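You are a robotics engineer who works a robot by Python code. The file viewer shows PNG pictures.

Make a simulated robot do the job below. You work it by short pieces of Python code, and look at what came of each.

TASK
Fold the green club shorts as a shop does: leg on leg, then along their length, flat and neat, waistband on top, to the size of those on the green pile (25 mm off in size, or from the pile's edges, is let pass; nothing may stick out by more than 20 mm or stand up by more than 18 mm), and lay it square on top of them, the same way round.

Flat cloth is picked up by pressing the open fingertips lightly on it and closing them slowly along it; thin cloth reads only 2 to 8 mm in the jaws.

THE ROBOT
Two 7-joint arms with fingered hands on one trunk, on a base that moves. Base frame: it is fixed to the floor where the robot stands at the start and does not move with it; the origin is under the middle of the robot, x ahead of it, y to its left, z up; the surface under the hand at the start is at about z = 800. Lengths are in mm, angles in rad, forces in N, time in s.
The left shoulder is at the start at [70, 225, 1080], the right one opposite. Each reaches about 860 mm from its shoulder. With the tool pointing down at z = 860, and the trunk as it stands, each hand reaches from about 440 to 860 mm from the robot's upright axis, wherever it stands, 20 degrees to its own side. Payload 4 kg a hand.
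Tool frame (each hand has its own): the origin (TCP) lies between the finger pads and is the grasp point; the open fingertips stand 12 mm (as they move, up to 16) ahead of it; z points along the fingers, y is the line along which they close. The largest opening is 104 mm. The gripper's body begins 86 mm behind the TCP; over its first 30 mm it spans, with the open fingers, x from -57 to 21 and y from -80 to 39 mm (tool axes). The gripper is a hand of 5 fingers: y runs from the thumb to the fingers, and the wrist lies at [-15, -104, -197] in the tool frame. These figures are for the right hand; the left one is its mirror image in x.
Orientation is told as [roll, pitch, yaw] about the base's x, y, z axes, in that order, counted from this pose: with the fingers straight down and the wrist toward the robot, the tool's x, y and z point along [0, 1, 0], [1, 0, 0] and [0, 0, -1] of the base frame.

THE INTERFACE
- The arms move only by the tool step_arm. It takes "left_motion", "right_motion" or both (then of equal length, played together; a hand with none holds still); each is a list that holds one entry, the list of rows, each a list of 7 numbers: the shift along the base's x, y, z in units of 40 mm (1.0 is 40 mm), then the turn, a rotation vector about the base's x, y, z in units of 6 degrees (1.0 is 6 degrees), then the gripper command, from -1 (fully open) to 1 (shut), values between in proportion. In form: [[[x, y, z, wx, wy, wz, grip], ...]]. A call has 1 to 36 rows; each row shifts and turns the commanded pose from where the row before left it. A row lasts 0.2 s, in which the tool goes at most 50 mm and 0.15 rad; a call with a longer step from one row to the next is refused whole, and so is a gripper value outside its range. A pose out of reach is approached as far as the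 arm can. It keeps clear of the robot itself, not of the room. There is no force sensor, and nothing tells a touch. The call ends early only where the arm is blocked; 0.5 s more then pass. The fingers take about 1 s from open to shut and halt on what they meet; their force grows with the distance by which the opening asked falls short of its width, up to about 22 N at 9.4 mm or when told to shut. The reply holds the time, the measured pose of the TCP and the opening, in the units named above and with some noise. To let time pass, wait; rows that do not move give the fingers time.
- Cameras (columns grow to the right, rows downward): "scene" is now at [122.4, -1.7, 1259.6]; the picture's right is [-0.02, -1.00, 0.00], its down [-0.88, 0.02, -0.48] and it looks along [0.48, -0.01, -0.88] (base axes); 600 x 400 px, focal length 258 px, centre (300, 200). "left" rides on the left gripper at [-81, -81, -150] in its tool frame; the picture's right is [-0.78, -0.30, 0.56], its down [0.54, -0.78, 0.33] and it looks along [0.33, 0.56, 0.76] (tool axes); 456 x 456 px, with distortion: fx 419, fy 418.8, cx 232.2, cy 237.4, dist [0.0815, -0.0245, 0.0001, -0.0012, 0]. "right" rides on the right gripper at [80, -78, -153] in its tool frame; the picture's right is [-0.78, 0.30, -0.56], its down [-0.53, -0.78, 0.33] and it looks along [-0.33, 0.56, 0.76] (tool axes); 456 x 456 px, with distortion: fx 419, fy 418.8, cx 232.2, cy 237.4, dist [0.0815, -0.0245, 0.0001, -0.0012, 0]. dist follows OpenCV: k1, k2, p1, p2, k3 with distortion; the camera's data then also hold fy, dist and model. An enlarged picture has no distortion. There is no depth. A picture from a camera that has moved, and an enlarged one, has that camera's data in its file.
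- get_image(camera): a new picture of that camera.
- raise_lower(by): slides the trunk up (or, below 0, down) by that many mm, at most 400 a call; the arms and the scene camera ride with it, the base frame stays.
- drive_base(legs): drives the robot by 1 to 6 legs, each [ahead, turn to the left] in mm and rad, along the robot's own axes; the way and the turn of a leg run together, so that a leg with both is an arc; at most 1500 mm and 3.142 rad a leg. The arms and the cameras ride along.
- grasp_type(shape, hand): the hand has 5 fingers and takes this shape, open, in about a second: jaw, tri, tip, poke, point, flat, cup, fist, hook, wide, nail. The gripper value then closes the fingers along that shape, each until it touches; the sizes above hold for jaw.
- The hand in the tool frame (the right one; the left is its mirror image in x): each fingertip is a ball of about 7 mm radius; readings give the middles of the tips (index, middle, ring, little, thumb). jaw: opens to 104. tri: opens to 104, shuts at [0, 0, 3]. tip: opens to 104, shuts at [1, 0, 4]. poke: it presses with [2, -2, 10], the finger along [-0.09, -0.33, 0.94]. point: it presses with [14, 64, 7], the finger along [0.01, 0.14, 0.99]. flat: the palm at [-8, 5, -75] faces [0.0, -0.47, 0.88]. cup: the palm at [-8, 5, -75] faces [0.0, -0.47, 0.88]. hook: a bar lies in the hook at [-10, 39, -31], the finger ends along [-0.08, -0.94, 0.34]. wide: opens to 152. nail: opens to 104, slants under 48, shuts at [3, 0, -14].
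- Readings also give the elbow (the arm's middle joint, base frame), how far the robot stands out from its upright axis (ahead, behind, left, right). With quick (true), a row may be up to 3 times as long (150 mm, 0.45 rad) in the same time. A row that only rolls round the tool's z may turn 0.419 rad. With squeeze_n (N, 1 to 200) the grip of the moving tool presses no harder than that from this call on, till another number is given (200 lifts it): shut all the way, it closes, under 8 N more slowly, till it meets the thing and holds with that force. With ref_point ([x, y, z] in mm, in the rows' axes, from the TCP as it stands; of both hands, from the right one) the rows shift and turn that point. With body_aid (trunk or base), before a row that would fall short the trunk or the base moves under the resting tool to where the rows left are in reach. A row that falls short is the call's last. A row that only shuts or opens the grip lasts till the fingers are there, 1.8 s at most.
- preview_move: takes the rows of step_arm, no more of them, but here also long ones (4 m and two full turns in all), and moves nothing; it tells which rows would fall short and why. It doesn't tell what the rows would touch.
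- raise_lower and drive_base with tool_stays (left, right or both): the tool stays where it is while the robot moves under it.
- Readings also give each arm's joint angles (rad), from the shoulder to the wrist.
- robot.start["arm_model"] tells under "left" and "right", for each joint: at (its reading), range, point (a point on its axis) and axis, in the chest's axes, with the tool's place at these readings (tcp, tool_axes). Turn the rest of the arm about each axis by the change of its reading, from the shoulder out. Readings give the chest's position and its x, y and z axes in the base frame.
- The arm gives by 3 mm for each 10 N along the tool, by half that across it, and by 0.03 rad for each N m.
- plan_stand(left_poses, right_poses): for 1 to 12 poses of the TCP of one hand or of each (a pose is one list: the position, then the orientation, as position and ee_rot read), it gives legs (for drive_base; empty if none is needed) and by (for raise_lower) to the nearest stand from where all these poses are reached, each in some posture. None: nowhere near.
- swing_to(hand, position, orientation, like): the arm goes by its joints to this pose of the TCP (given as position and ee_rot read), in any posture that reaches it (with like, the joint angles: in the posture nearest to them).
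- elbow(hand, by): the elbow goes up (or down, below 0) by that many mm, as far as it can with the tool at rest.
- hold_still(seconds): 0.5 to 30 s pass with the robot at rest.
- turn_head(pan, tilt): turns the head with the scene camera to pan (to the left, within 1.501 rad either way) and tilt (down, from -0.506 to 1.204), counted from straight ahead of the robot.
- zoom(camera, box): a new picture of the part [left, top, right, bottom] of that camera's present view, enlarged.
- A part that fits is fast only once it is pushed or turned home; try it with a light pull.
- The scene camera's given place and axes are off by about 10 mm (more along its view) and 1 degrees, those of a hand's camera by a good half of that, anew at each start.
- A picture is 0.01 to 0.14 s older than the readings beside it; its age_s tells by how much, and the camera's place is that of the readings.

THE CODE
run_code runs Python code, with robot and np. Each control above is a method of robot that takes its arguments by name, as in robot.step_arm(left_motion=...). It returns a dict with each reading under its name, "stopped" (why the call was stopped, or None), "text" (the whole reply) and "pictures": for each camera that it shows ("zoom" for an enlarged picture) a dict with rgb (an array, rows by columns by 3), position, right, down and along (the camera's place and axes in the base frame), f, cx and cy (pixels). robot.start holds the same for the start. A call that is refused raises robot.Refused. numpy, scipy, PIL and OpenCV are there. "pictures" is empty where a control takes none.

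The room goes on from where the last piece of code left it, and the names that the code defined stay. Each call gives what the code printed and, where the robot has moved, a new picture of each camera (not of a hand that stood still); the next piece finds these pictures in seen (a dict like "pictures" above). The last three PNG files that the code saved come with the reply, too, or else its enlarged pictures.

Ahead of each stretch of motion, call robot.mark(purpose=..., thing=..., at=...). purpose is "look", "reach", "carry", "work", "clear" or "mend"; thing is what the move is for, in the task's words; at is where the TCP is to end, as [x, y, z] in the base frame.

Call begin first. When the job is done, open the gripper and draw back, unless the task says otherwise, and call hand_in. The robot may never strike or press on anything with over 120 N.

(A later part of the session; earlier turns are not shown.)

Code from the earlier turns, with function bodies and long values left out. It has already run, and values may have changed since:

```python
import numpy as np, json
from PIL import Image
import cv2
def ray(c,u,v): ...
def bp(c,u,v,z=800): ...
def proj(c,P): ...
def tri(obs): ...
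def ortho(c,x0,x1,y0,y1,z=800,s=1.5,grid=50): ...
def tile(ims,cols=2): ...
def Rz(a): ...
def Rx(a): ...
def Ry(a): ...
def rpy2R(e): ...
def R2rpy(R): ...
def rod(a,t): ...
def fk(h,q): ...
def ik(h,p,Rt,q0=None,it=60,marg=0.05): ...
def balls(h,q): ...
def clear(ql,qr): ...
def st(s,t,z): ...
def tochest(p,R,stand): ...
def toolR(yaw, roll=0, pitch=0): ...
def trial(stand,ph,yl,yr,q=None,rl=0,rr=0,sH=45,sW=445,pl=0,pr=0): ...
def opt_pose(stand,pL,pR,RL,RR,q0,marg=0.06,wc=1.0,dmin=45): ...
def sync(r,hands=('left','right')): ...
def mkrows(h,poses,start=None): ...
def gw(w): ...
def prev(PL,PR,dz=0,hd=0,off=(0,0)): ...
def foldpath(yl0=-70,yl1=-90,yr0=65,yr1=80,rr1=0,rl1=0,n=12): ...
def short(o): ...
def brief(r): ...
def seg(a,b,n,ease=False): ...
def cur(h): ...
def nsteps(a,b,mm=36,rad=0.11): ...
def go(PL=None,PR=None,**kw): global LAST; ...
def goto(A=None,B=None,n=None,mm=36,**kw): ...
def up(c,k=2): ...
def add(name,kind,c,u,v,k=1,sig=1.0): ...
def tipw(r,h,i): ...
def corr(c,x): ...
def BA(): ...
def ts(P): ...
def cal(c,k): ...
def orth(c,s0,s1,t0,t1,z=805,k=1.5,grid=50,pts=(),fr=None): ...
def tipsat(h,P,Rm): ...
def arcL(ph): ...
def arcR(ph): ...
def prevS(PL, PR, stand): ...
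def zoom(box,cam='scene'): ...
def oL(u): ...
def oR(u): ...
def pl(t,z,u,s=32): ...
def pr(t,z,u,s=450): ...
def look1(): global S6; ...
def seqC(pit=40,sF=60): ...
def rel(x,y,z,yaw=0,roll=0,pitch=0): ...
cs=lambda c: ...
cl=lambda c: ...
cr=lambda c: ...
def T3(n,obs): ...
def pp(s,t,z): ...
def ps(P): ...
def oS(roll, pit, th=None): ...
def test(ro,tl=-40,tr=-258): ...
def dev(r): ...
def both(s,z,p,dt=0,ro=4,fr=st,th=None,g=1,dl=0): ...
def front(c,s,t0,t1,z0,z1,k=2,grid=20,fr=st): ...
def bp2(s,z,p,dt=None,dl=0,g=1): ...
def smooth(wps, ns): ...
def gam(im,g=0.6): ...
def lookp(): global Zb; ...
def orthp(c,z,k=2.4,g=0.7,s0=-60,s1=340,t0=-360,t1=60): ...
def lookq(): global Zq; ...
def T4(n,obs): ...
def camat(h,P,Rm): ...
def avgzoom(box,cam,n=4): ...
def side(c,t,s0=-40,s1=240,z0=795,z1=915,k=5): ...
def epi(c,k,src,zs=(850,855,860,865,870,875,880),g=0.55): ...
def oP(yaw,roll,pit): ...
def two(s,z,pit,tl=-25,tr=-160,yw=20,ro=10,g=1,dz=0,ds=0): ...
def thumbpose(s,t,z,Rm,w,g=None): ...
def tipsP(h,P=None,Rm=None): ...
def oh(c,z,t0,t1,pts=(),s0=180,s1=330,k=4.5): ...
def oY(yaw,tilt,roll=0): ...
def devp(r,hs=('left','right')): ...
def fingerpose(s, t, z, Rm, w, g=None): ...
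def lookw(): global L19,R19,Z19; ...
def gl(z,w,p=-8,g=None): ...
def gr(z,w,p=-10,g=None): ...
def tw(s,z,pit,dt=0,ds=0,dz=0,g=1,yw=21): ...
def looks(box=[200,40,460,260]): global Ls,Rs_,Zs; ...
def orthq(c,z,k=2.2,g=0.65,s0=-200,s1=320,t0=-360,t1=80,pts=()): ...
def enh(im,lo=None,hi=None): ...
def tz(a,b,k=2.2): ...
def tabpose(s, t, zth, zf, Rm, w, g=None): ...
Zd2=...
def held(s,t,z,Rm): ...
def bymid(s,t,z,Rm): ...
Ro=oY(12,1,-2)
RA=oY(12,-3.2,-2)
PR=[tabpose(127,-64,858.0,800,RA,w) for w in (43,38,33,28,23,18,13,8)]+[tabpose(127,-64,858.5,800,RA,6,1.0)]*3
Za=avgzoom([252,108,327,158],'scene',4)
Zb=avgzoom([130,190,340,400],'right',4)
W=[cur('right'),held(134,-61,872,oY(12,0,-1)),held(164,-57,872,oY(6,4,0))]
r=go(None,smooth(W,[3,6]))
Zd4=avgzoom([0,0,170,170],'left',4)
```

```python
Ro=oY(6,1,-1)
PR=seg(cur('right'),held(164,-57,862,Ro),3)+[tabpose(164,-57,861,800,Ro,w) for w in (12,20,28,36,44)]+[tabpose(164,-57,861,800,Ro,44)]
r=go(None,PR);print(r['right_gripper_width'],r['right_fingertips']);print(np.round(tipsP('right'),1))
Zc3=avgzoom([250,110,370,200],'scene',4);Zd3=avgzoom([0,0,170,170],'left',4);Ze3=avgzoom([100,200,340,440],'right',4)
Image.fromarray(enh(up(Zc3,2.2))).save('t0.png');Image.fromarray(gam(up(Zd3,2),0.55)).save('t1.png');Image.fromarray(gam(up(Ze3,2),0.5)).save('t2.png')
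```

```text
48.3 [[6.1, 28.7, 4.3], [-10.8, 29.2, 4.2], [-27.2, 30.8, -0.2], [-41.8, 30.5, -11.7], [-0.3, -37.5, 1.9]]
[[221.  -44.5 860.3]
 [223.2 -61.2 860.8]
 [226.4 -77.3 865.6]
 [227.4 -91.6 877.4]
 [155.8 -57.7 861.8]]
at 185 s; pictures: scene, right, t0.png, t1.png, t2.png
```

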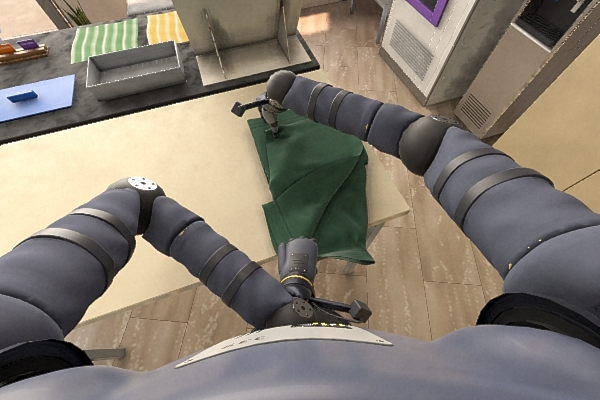

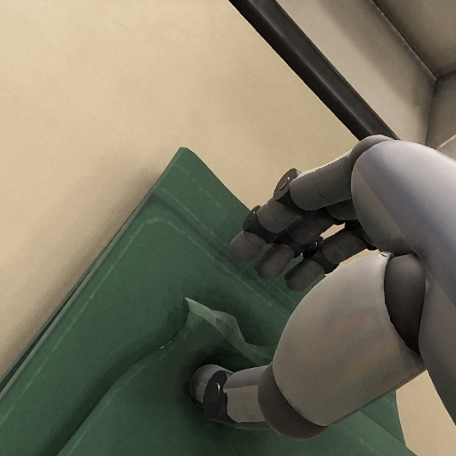

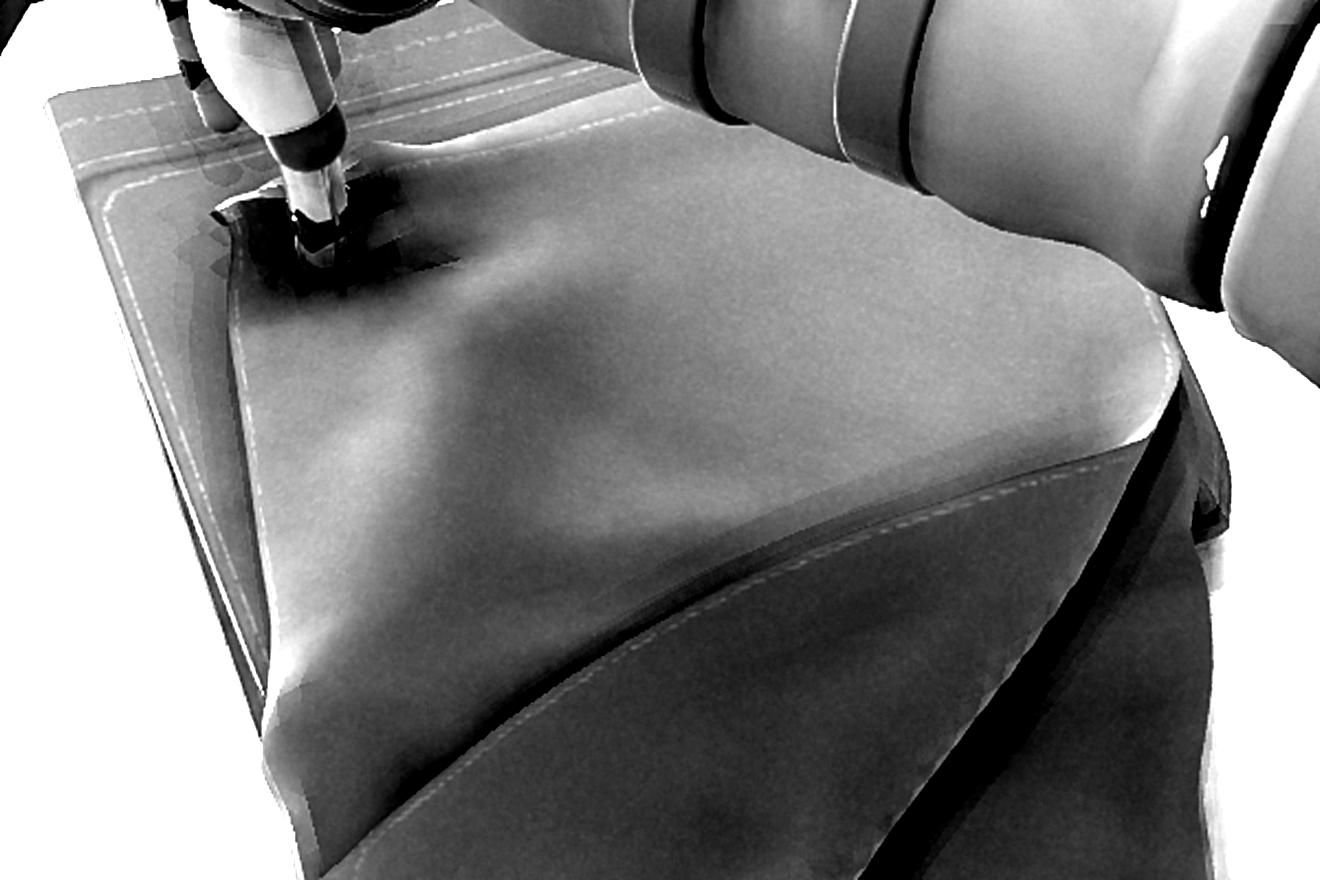

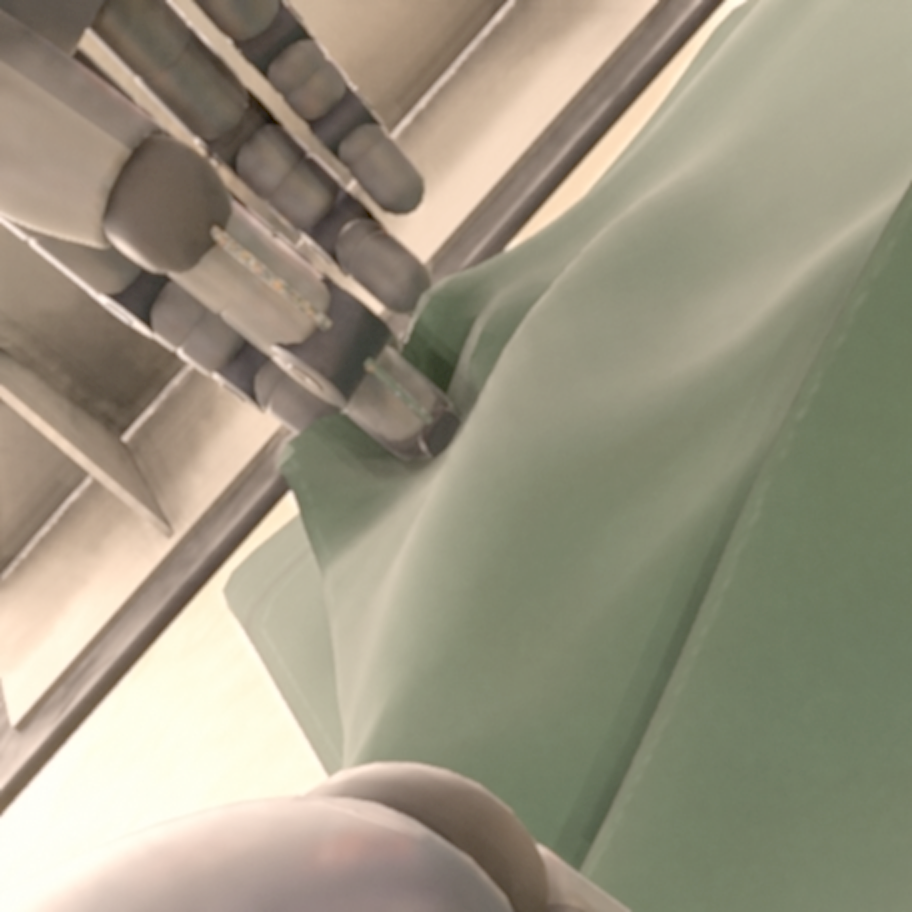

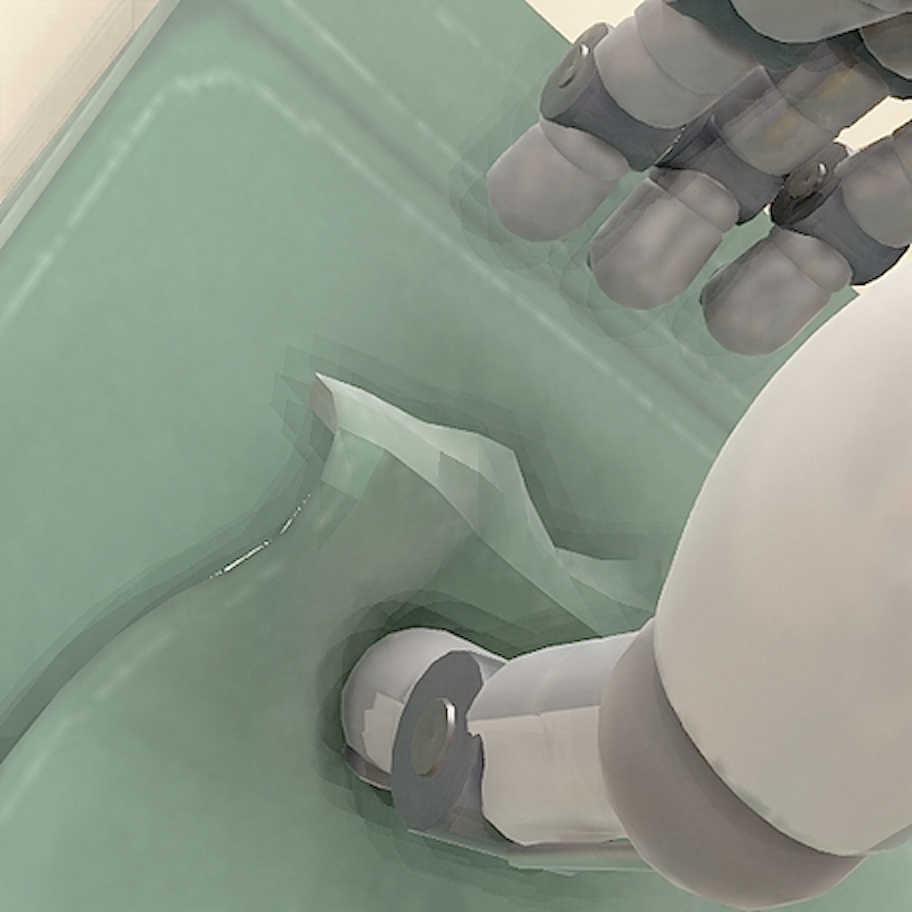

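```python
def ridge(cS,cL_,crest,sil,k1=2.2,k2=2):
    sil=np.array(sil)/k2;D=np.vstack([np.linspace(sil[i],sil[i+1],40) for i in range(len(sil)-1)])
    for u,v in crest:
        best=None
        for z in np.arange(845,900,0.5):
            P=bp(cS,u/k1,v/k1,z);q=proj(cL_,P)[0];d=np.linalg.norm(D-q,axis=1).min()
            if best is None or d<best[0]:best=(d,P)
        print(np.round(best[0],1),np.round(ps(best[1])))
ridge(cs(Zc3),cl(Zd3),[(290,680),(345,600),(400,510),(435,410),(470,325),(540,275),(620,235)],[(342,770),(350,720),(385,610),(430,490),(490,375),(540,300),(610,220),(690,160)])
# overlay old and new left views
def rem(cfrom,cto):
    h,w=cto['rgb'].shape[:2];vv,uu=np.mgrid[0:h*2,0:w*2]/2
    A=np.array([cto['right'],cto['down'],cto['along']]);d=np.stack([(uu-cto['cx'])/cto['f'],(vv-cto['cy'])/cto['f'],np.ones_like(uu)],-1)@A
    uv=proj(cfrom,np.array(cto['position'])+d.reshape(-1,3)*450).reshape(h*2,w*2,2).astype(np.float32)-0.5
    return cv2.remap(np.ascontiguousarray(cfrom['rgb']),uv[...,0],uv[...,1],cv2.INTER_CUBIC)
Image.fromarray(gam(tile([rem(cl(Zd2),cl(Zd3))[100:900,200:900],rem(cl(Zd3),cl(Zd3))[100:900,200:900]]),0.6)).save('t0.png')
```

```text
28.8 [  8.  -4. 871.]
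0.8 [ 24. -24. 876.]
0.7 [ 45. -46. 879.]
0.6 [ 76. -66. 876.]
0.6 [106. -85. 872.]
0.7 [ 119. -111.  869.]
30.0 [ 130. -139.  864.]
at 185 s; pictures: t0.png
```

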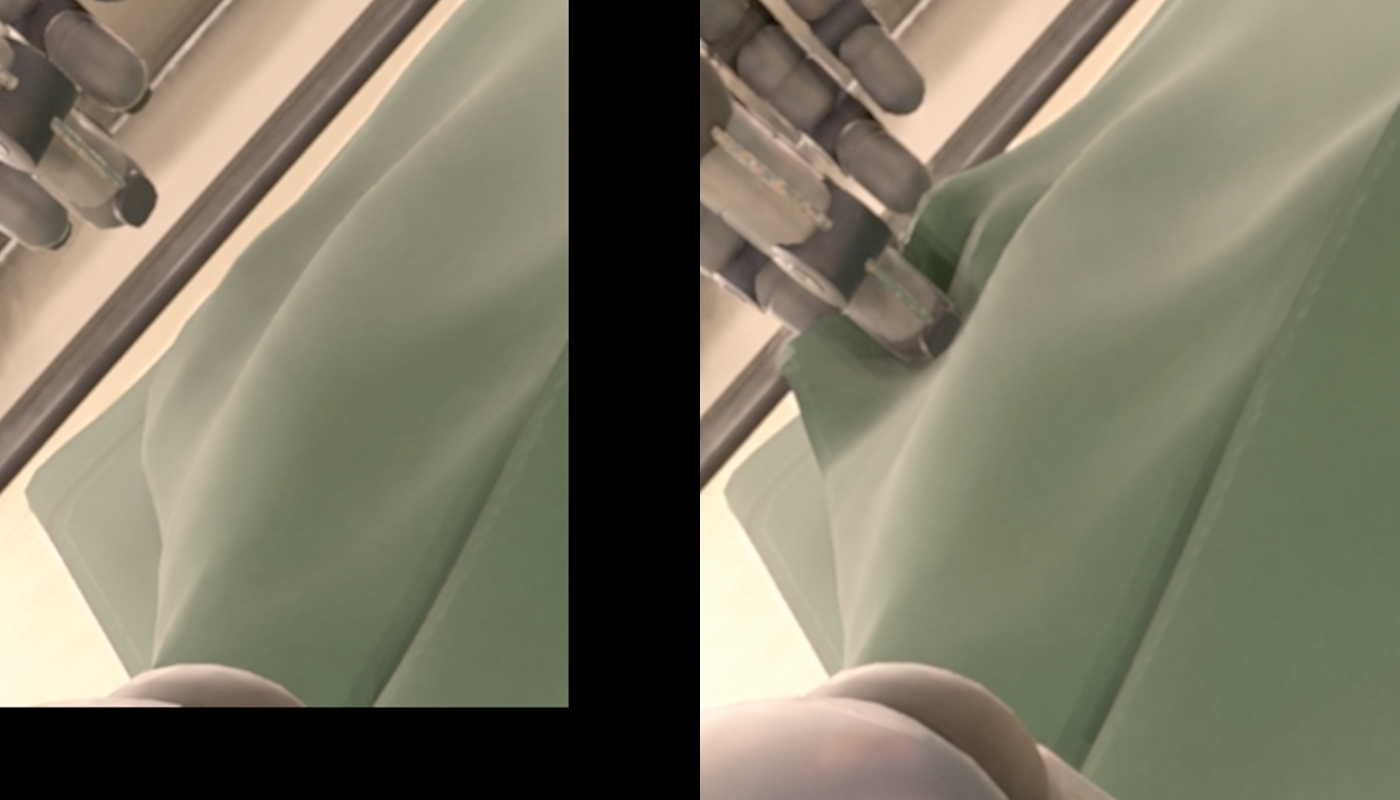

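```python
Ro=oY(6,4,-1)
PR=[tabpose(160,-57,861.5,800,Ro,w) for w in (38,31,24,17,10,5)]+[tabpose(160,-57,862,800,Ro,3,1.0)]*3
r=go(None,PR,squeeze_n=10);print(r['right_gripper_width'],r['right_fingertips']);print(np.round(tipsP('right'),1))
TH_=np.array([0.5,-4,1.0])
W=[cur('right'),held(152,-62,888,oY(10,2,0)),held(108,-102,932,oY(32,0,3))]
r=go(None,smooth(W,[3,5]));print(r['right_gripper_width'],r['right_fingertips']);print(np.round(tipsP('right'),1))
looks([240,90,380,200])
```

```text
0.0 [[6.7, 2.4, 4.6], [-11.1, 3.3, 5.4], [-27.9, 0.4, -0.4], [-42.1, 0.7, -11.4], [-0.5, -10.7, 3.7]]
[[170.9 -48.8 861.6]
 [173.6 -66.4 861.3]
 [172.1 -83.3 867.2]
 [173.  -97.3 878.5]
 [158.5 -57.3 861.7]]
0.0 [[5.3, 4.4, 4.2], [-11.1, 3.3, 5.4], [-26.7, 0.5, -0.2], [-42.1, 0.7, -11.4], [-0.4, -8.5, 4.5]]
[[ 112.5  -93.   929.9]
 [ 120.2 -107.5  927.9]
 [ 126.3 -122.4  932.7]
 [ 134.9 -135.8  943.2]
 [ 104.6 -104.7  929.3]]
at 189 s; pictures: scene, right, t0.png, t1.png
```

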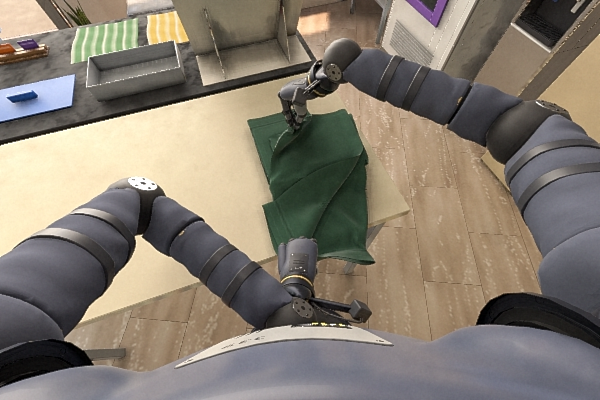

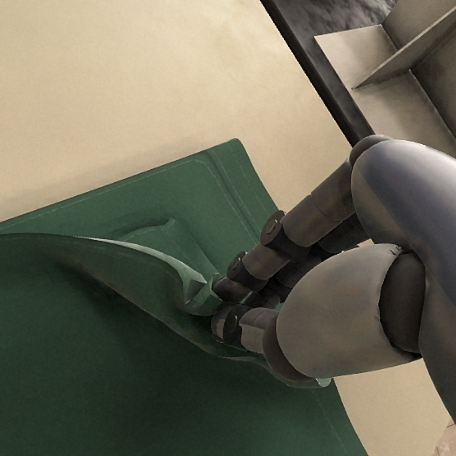

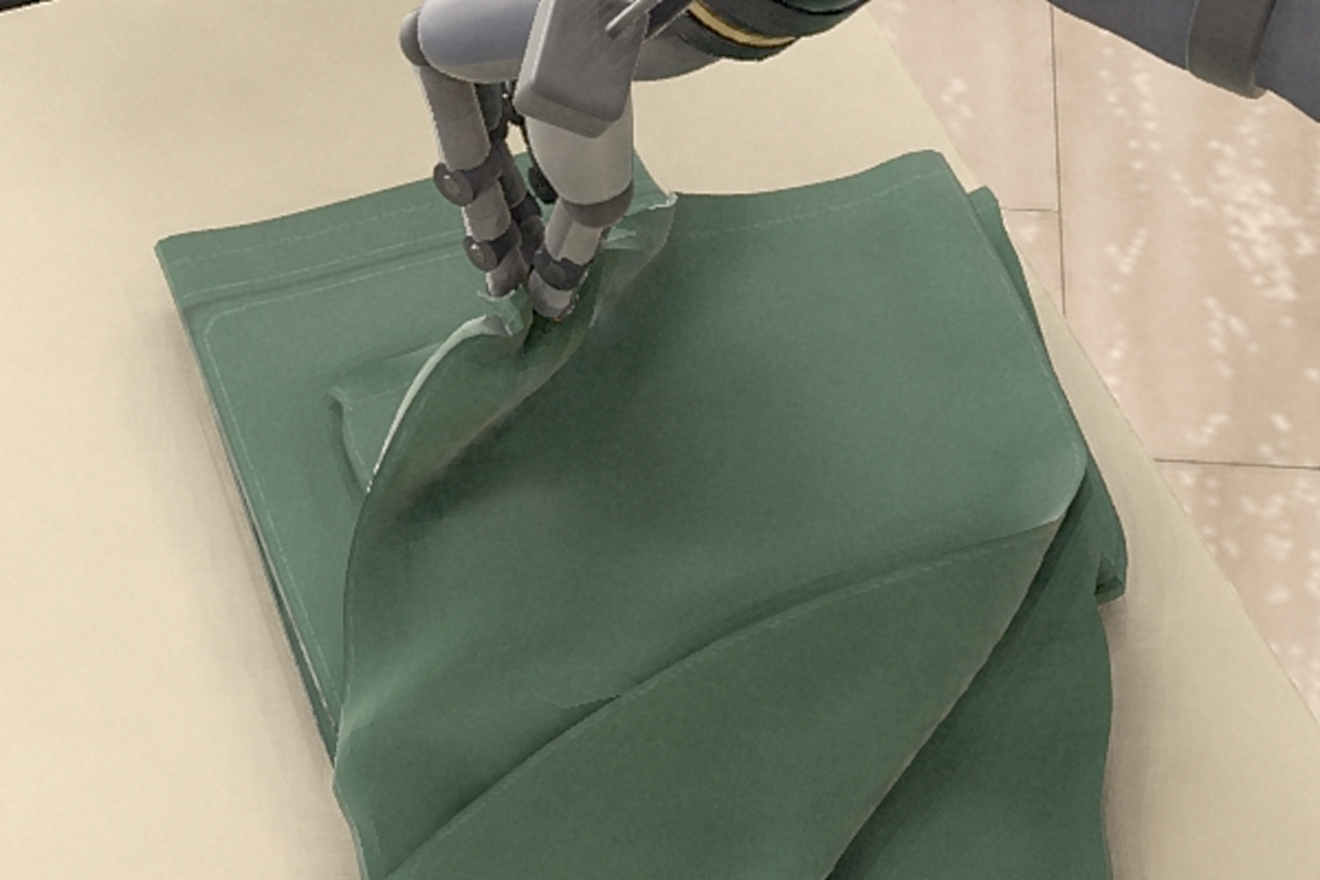

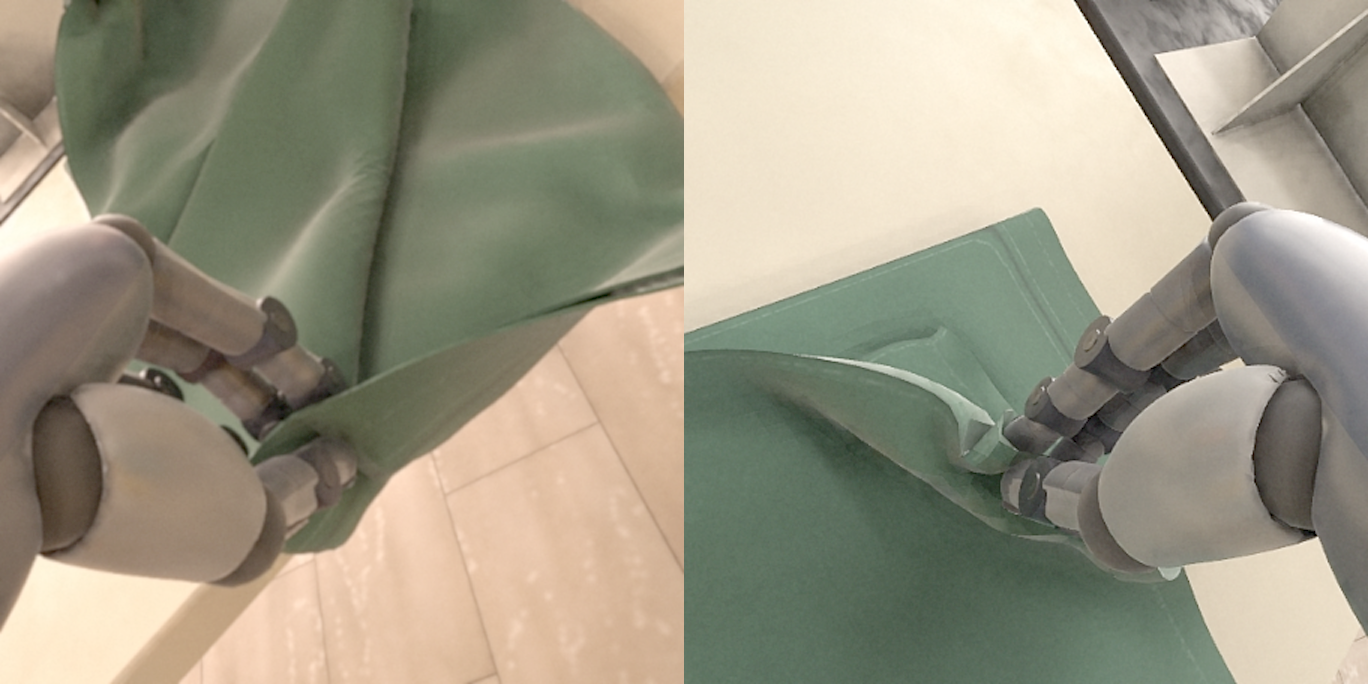

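```python
cS=cs(Zs)
for n,p in (('outer right',(988,187)),('inner right',(937,151)),('outer left',(335,395)),('pile near right',(1112,597))): print(n,np.round(ps(bp(cS,p[0]/2.2,p[1]/2.2,853 if 'pile' not in n else 820))))
TH_=np.array([-0.4,-8.5,4.5])
Ro=oY(6,4,0)
W=[cur('right'),held(146,-66,895,oY(12,4,0)),held(160,-58,864,Ro)]
PR=smooth(W,[4,4])+[tabpose(161,-58,863,800,Ro,w) for w in (8,16,24)]
PR+=[tabpose(s,-58,860,800,oY(6,8,0),24) for s in (166,174,182,190,198,206)]
PR+=seg(PR[-1],tabpose(190,-60,900,800,oY(12,6,0),30),3,True)
o=prev(None,PR);print(short(o))
if 'every row' in o['text']:
    r=go(None,PR);print(r['right_gripper_width'],np.round(tipsP('right'),1))
    looks([240,90,380,200])
```

```text
outer right [ 173. -302.  853.]
inner right [ 198. -292.  853.]
outer left [157. -37. 853.]
pile near right [   0. -278.  820.]
every row is in reach
30.0 [[230.8 -44.  904.3]
 [235.8 -60.3 905.2]
 [238.  -76.9 907.4]
 [242.1 -91.6 920.1]
 [192.  -58.9 901.7]]
at 194 s; pictures: scene, right, t0.png, t1.png
```

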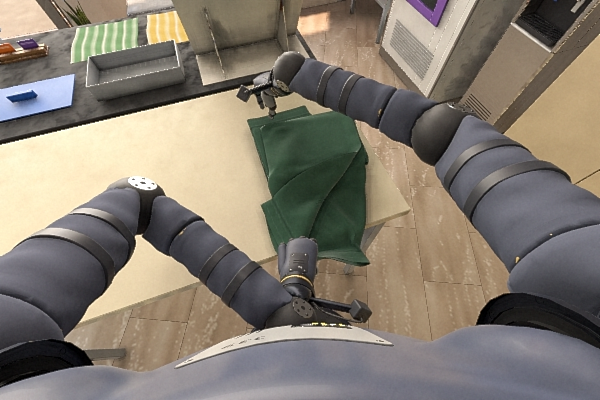

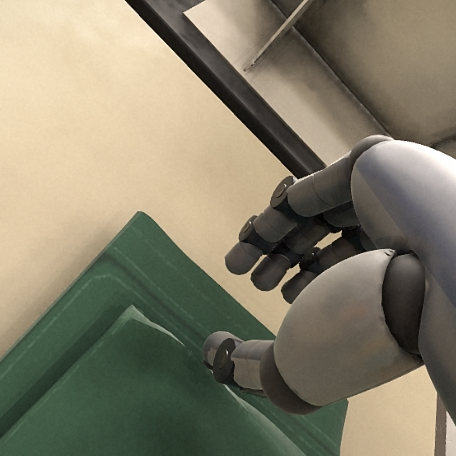

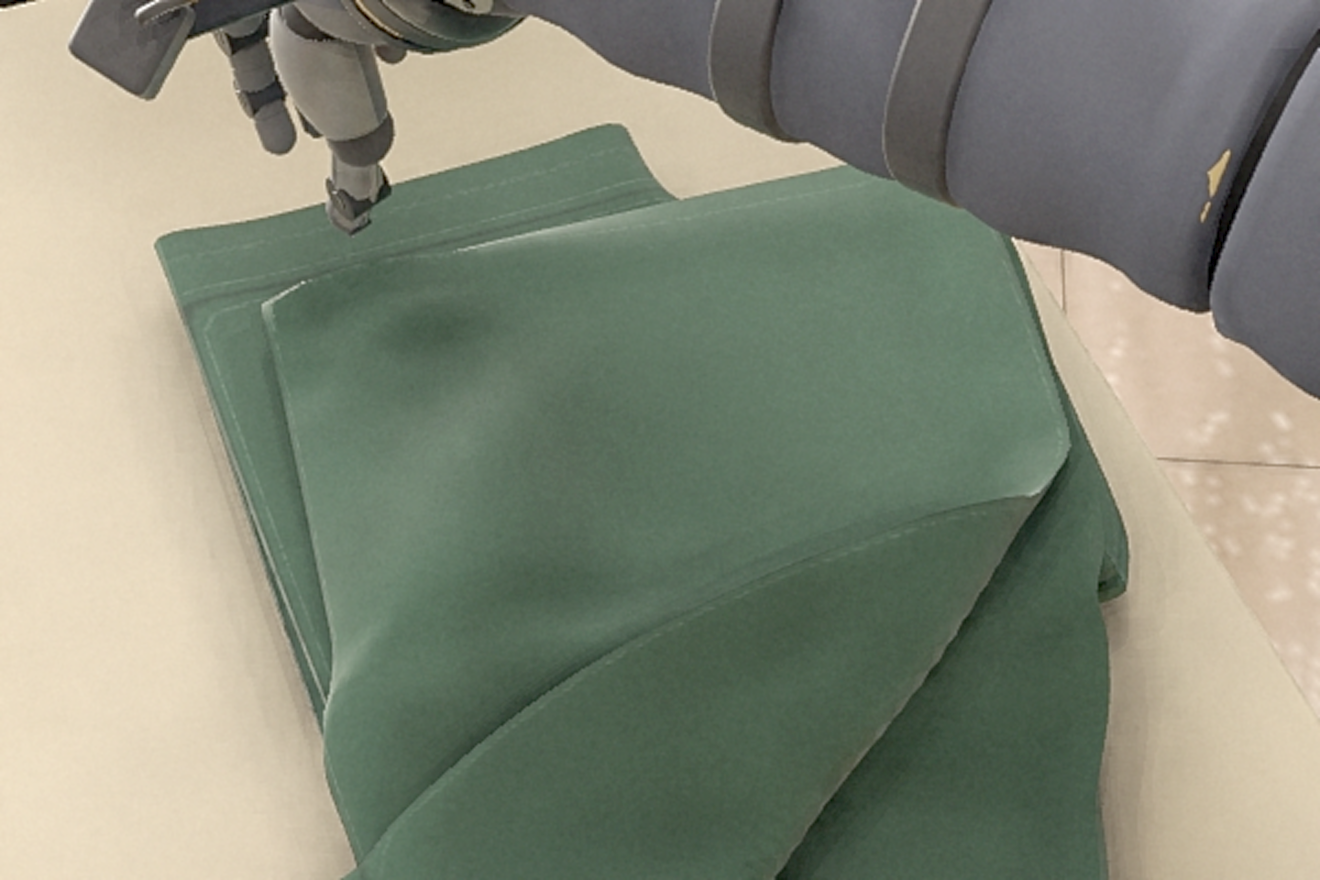

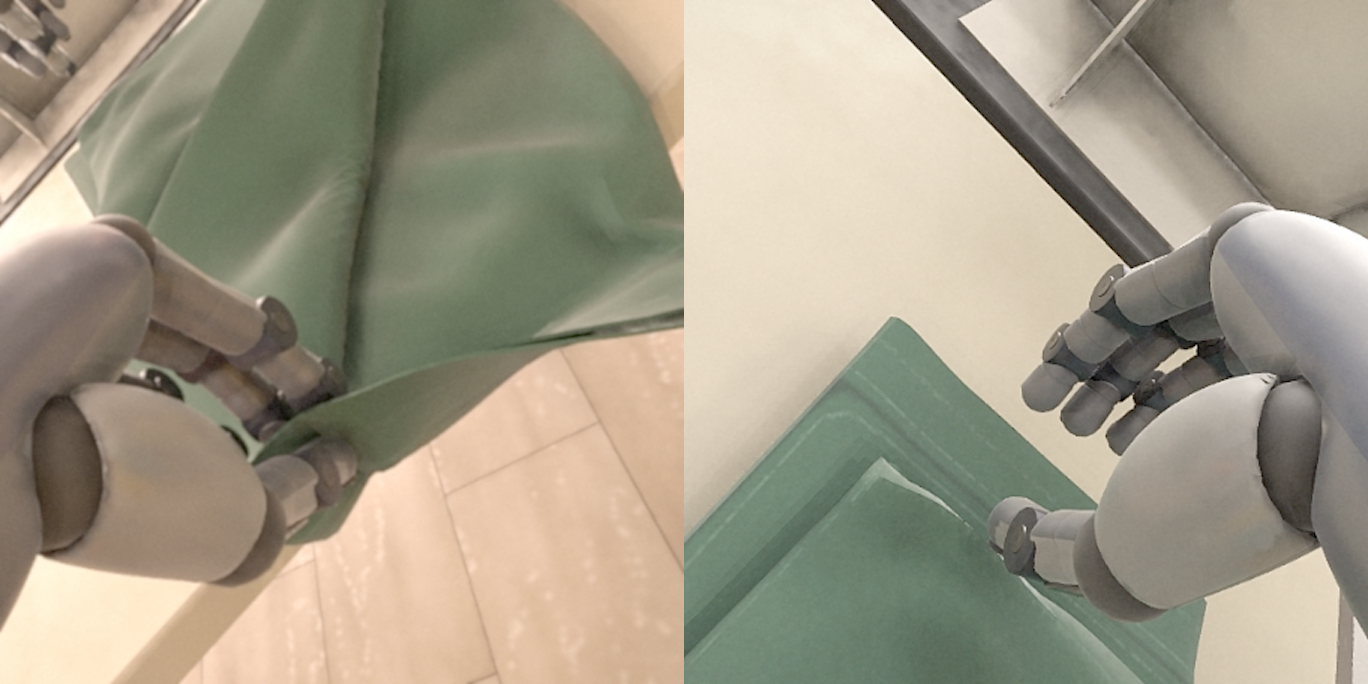

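```python
Z7=avgzoom([235,165,385,275],'scene',6)
Image.fromarray(gam(up(Z7,2.2),0.6)).save('t0.png')
Image.fromarray(orthq(cs(Z7),808,k=2.6,s0=-290,s1=80,t0=-300,t1=100)).save('t1.png')
print(ps(Z7['position']))
```

```text
[-356.54300176   42.75701768 1424.        ]
at 194 s; pictures: t0.png, t1.png
```

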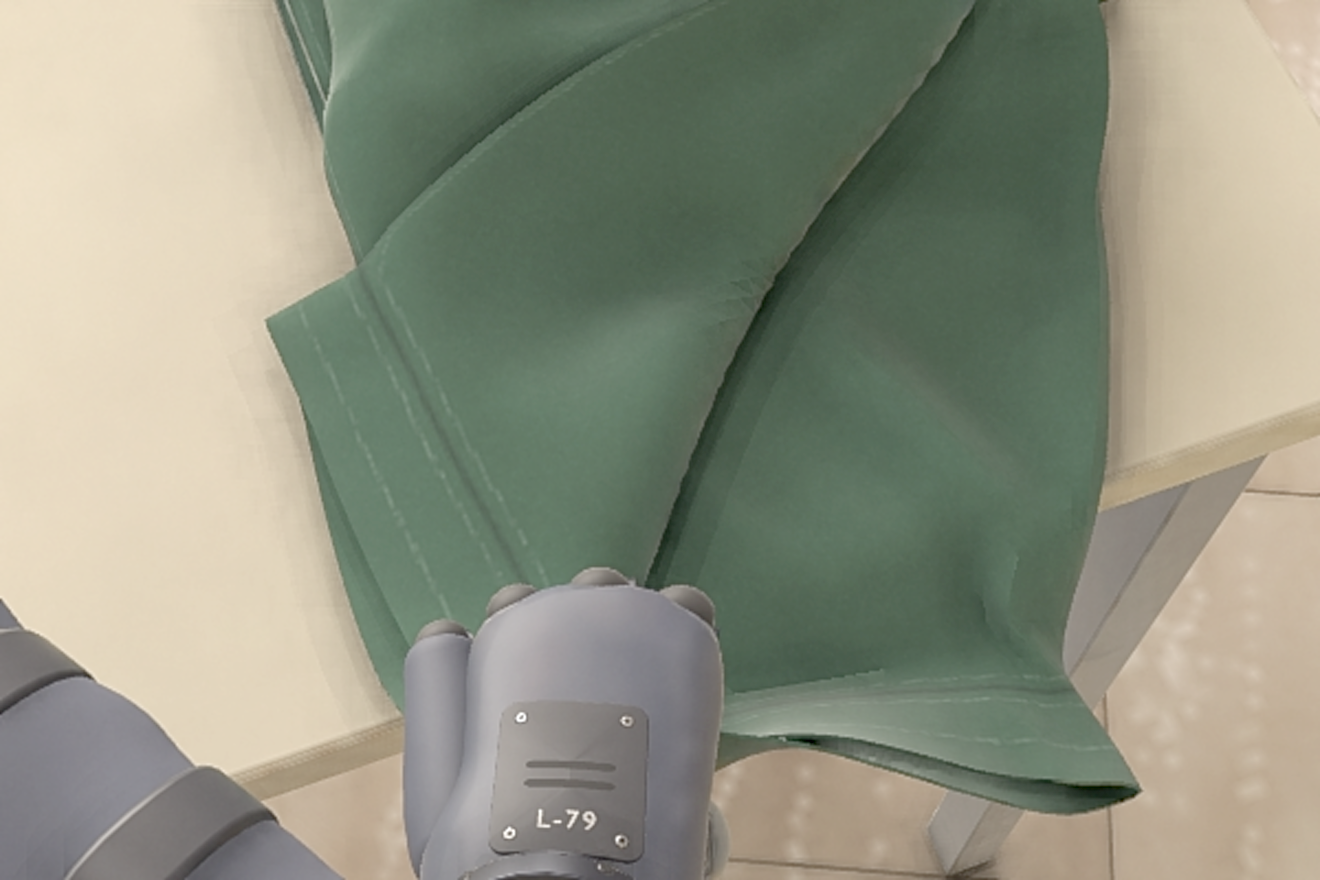

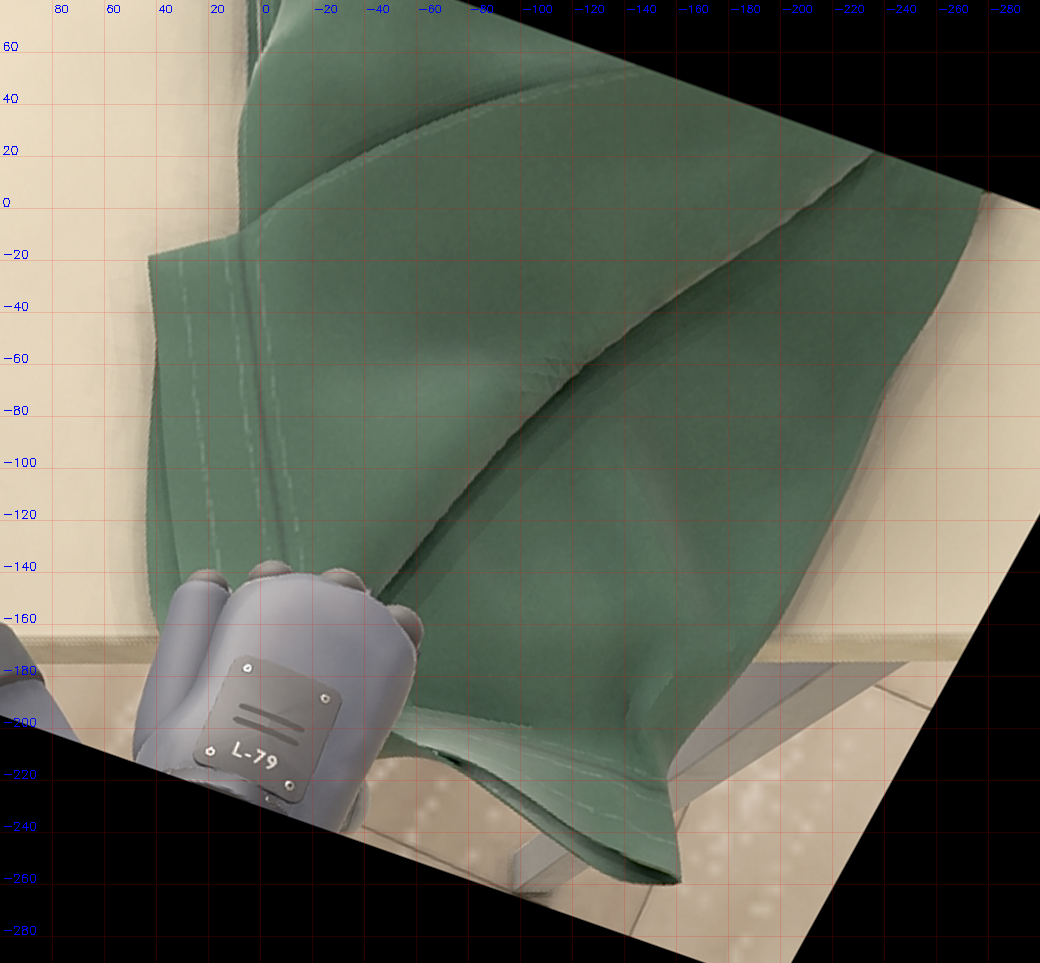

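```python
robot.mark(purpose='mend',thing='turned-over waistband corner of the green shorts',at=[float(v) for v in pp(-55,35,900)])
RB=oY(80,0,-2)
B0=(pp(-52,32,900),RB,gw(70))
PR=smooth([cur('right'),(pp(70,-15,925),oY(45,3,-1),gw(55)),B0],[6,6])
o=prev(None,PR);print(short(o))
if 'every row' in o['text']:
    r=go(None,PR);print(np.round(tipsP('right'),1))
    looks([200,130,380,280])
```

```text
every row is in reach
[[-50.7  74.5 896.3]
 [-34.   71.8 897.5]
 [-17.8  70.2 902. ]
 [ -5.1  66.2 914.6]
 [-59.3  -9.7 897.4]]
at 197 s; pictures: scene, right, t0.png, t1.png
```

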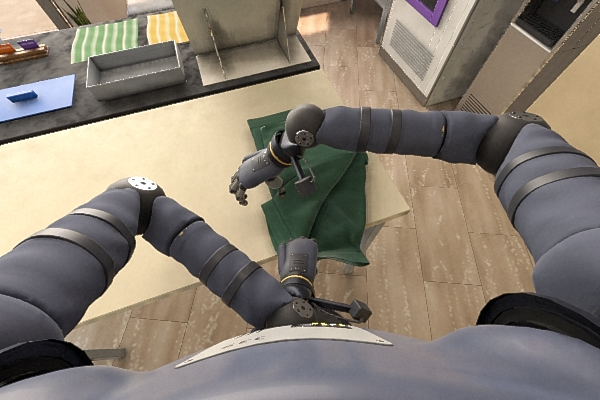

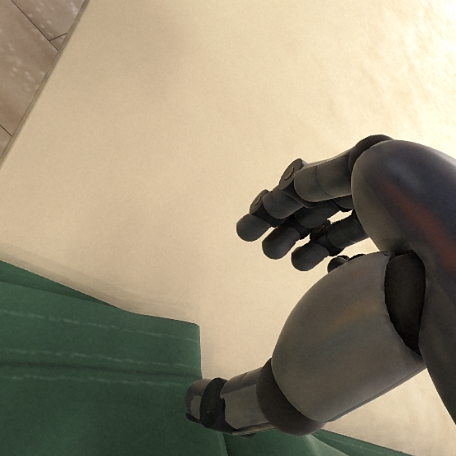

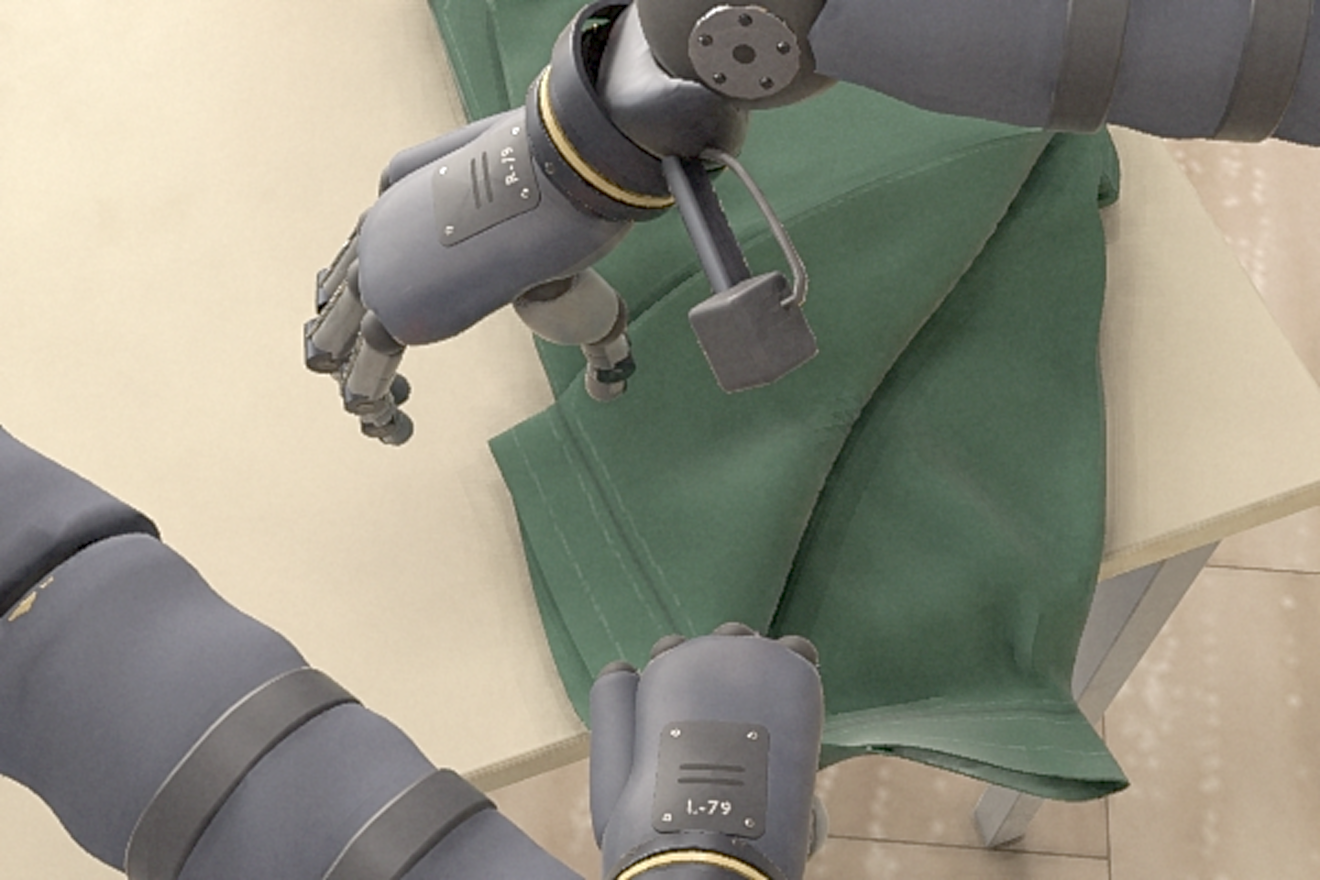

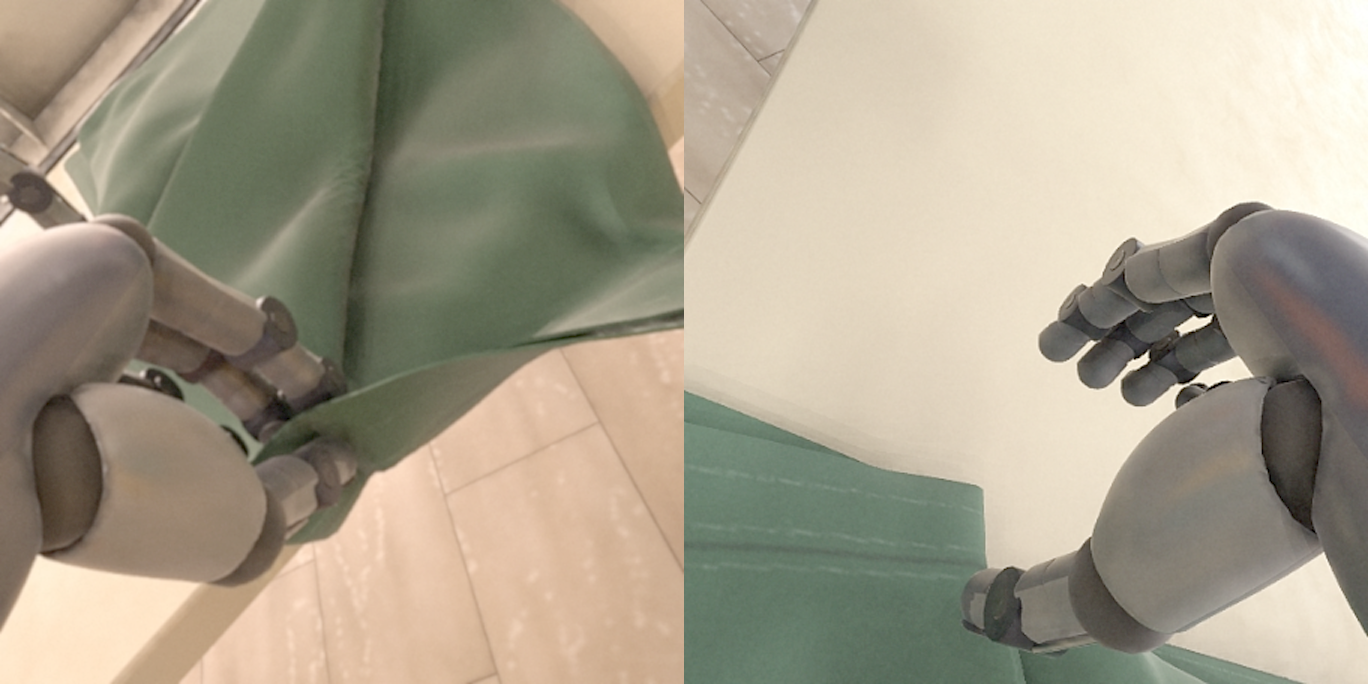

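```python
cS=cs(Zs);cR=cr(Rs_)
for a,b in (((489,441),(983-684,488)),((517,512),(880-684,469)),((556,403),(986-684,560))):
    P,e=tri([(cS,a[0]/2.2,a[1]/2.2),(cR,b[0]/1.5,b[1]/1.5)]);print(np.round(ps(P),1),e)
print(ps(cR['position']))
def curve3(cA,ptsA,cB,ptsB,kA=1,kB=1,z0=780,z1=900):
    B=np.array(ptsB)/kB;D=np.vstack([np.linspace(B[i],B[i+1],80) for i in range(len(B)-1)]);out=[]
    for u,v in ptsA:
        best=None
        for z in np.arange(z0,z1,0.5):
            P=bp(cA,u/kA,v/kA,z);d=np.linalg.norm(D-proj(cB,P)[0],axis=1).min()
            if best is None or d<best[0]:best=(d,P)
        print(np.round(best[0],1),np.round(ps(best[1])));out.append(ps(best[1]))
    return out
_=curve3(cS,[(503,478),(517,512),(535,555),(555,600)],cR,[(299,488),(196,469),(100,447),(0,422)],2.2,1.5)
```

```text
[-29.6  42.7 826.8] [array([0.2, 0.4]), array([0.7, 0.1])]
[-69.7  38.7 824.3] [array([2.7, 3. ]), array([ 7. , -1.4])]
[-35.5  10.6 851.5] [array([0.3, 0.7]), array([1.3, 0.3])]
[-151.20270219  -33.37761121 1050.09157968]
0.2 [-46.  42. 821.]
0.4 [-62.  40. 817.]
0.1 [-83.  38. 814.]
0.1 [-106.   36.  814.]
at 197 s; pictures: none, as the robot has not moved
```

```python
RB=oY(86,-2,-2)
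T=tabpose(-60,12,812,800,RB,56)
PR=seg(cur('right'),T,7,True)+[T]
o=prev(None,PR);print(short(o))
if 'every row' in o['text']:
    r=go(None,PR,squeeze_n=12);print(r['right_gripper_width'],r['right_fingertips']);print(np.round(tipsP('right'),1));print(np.round(tipsP('right',T[0],T[1]),1))
    looks([200,130,380,280])
    Image.fromarray(oh(cr(Rs_),806,-30,110,s0=-140,s1=20,k=5)).save('t2.png')
```

```text
every row is in reach
56.4 [[5.3, 35.0, 4.2], [-10.8, 35.5, 3.5], [-28.4, 36.1, 0.1], [-43.5, 38.2, -12.0], [-1.0, -35.6, 4.0]]
[[-60.2  82.8 809.7]
 [-44.1  82.2 811. ]
 [-26.7  81.7 815.1]
 [-12.   83.2 827.8]
 [-58.9  12.  812.6]]
[[-60.4  82.1 807.8]
 [-44.3  81.5 809. ]
 [-26.8  81.  813. ]
 [-12.   82.5 825.5]
 [-59.   11.3 810.7]]
at 199 s; pictures: scene, right, t0.png, t1.png, t2.png
```

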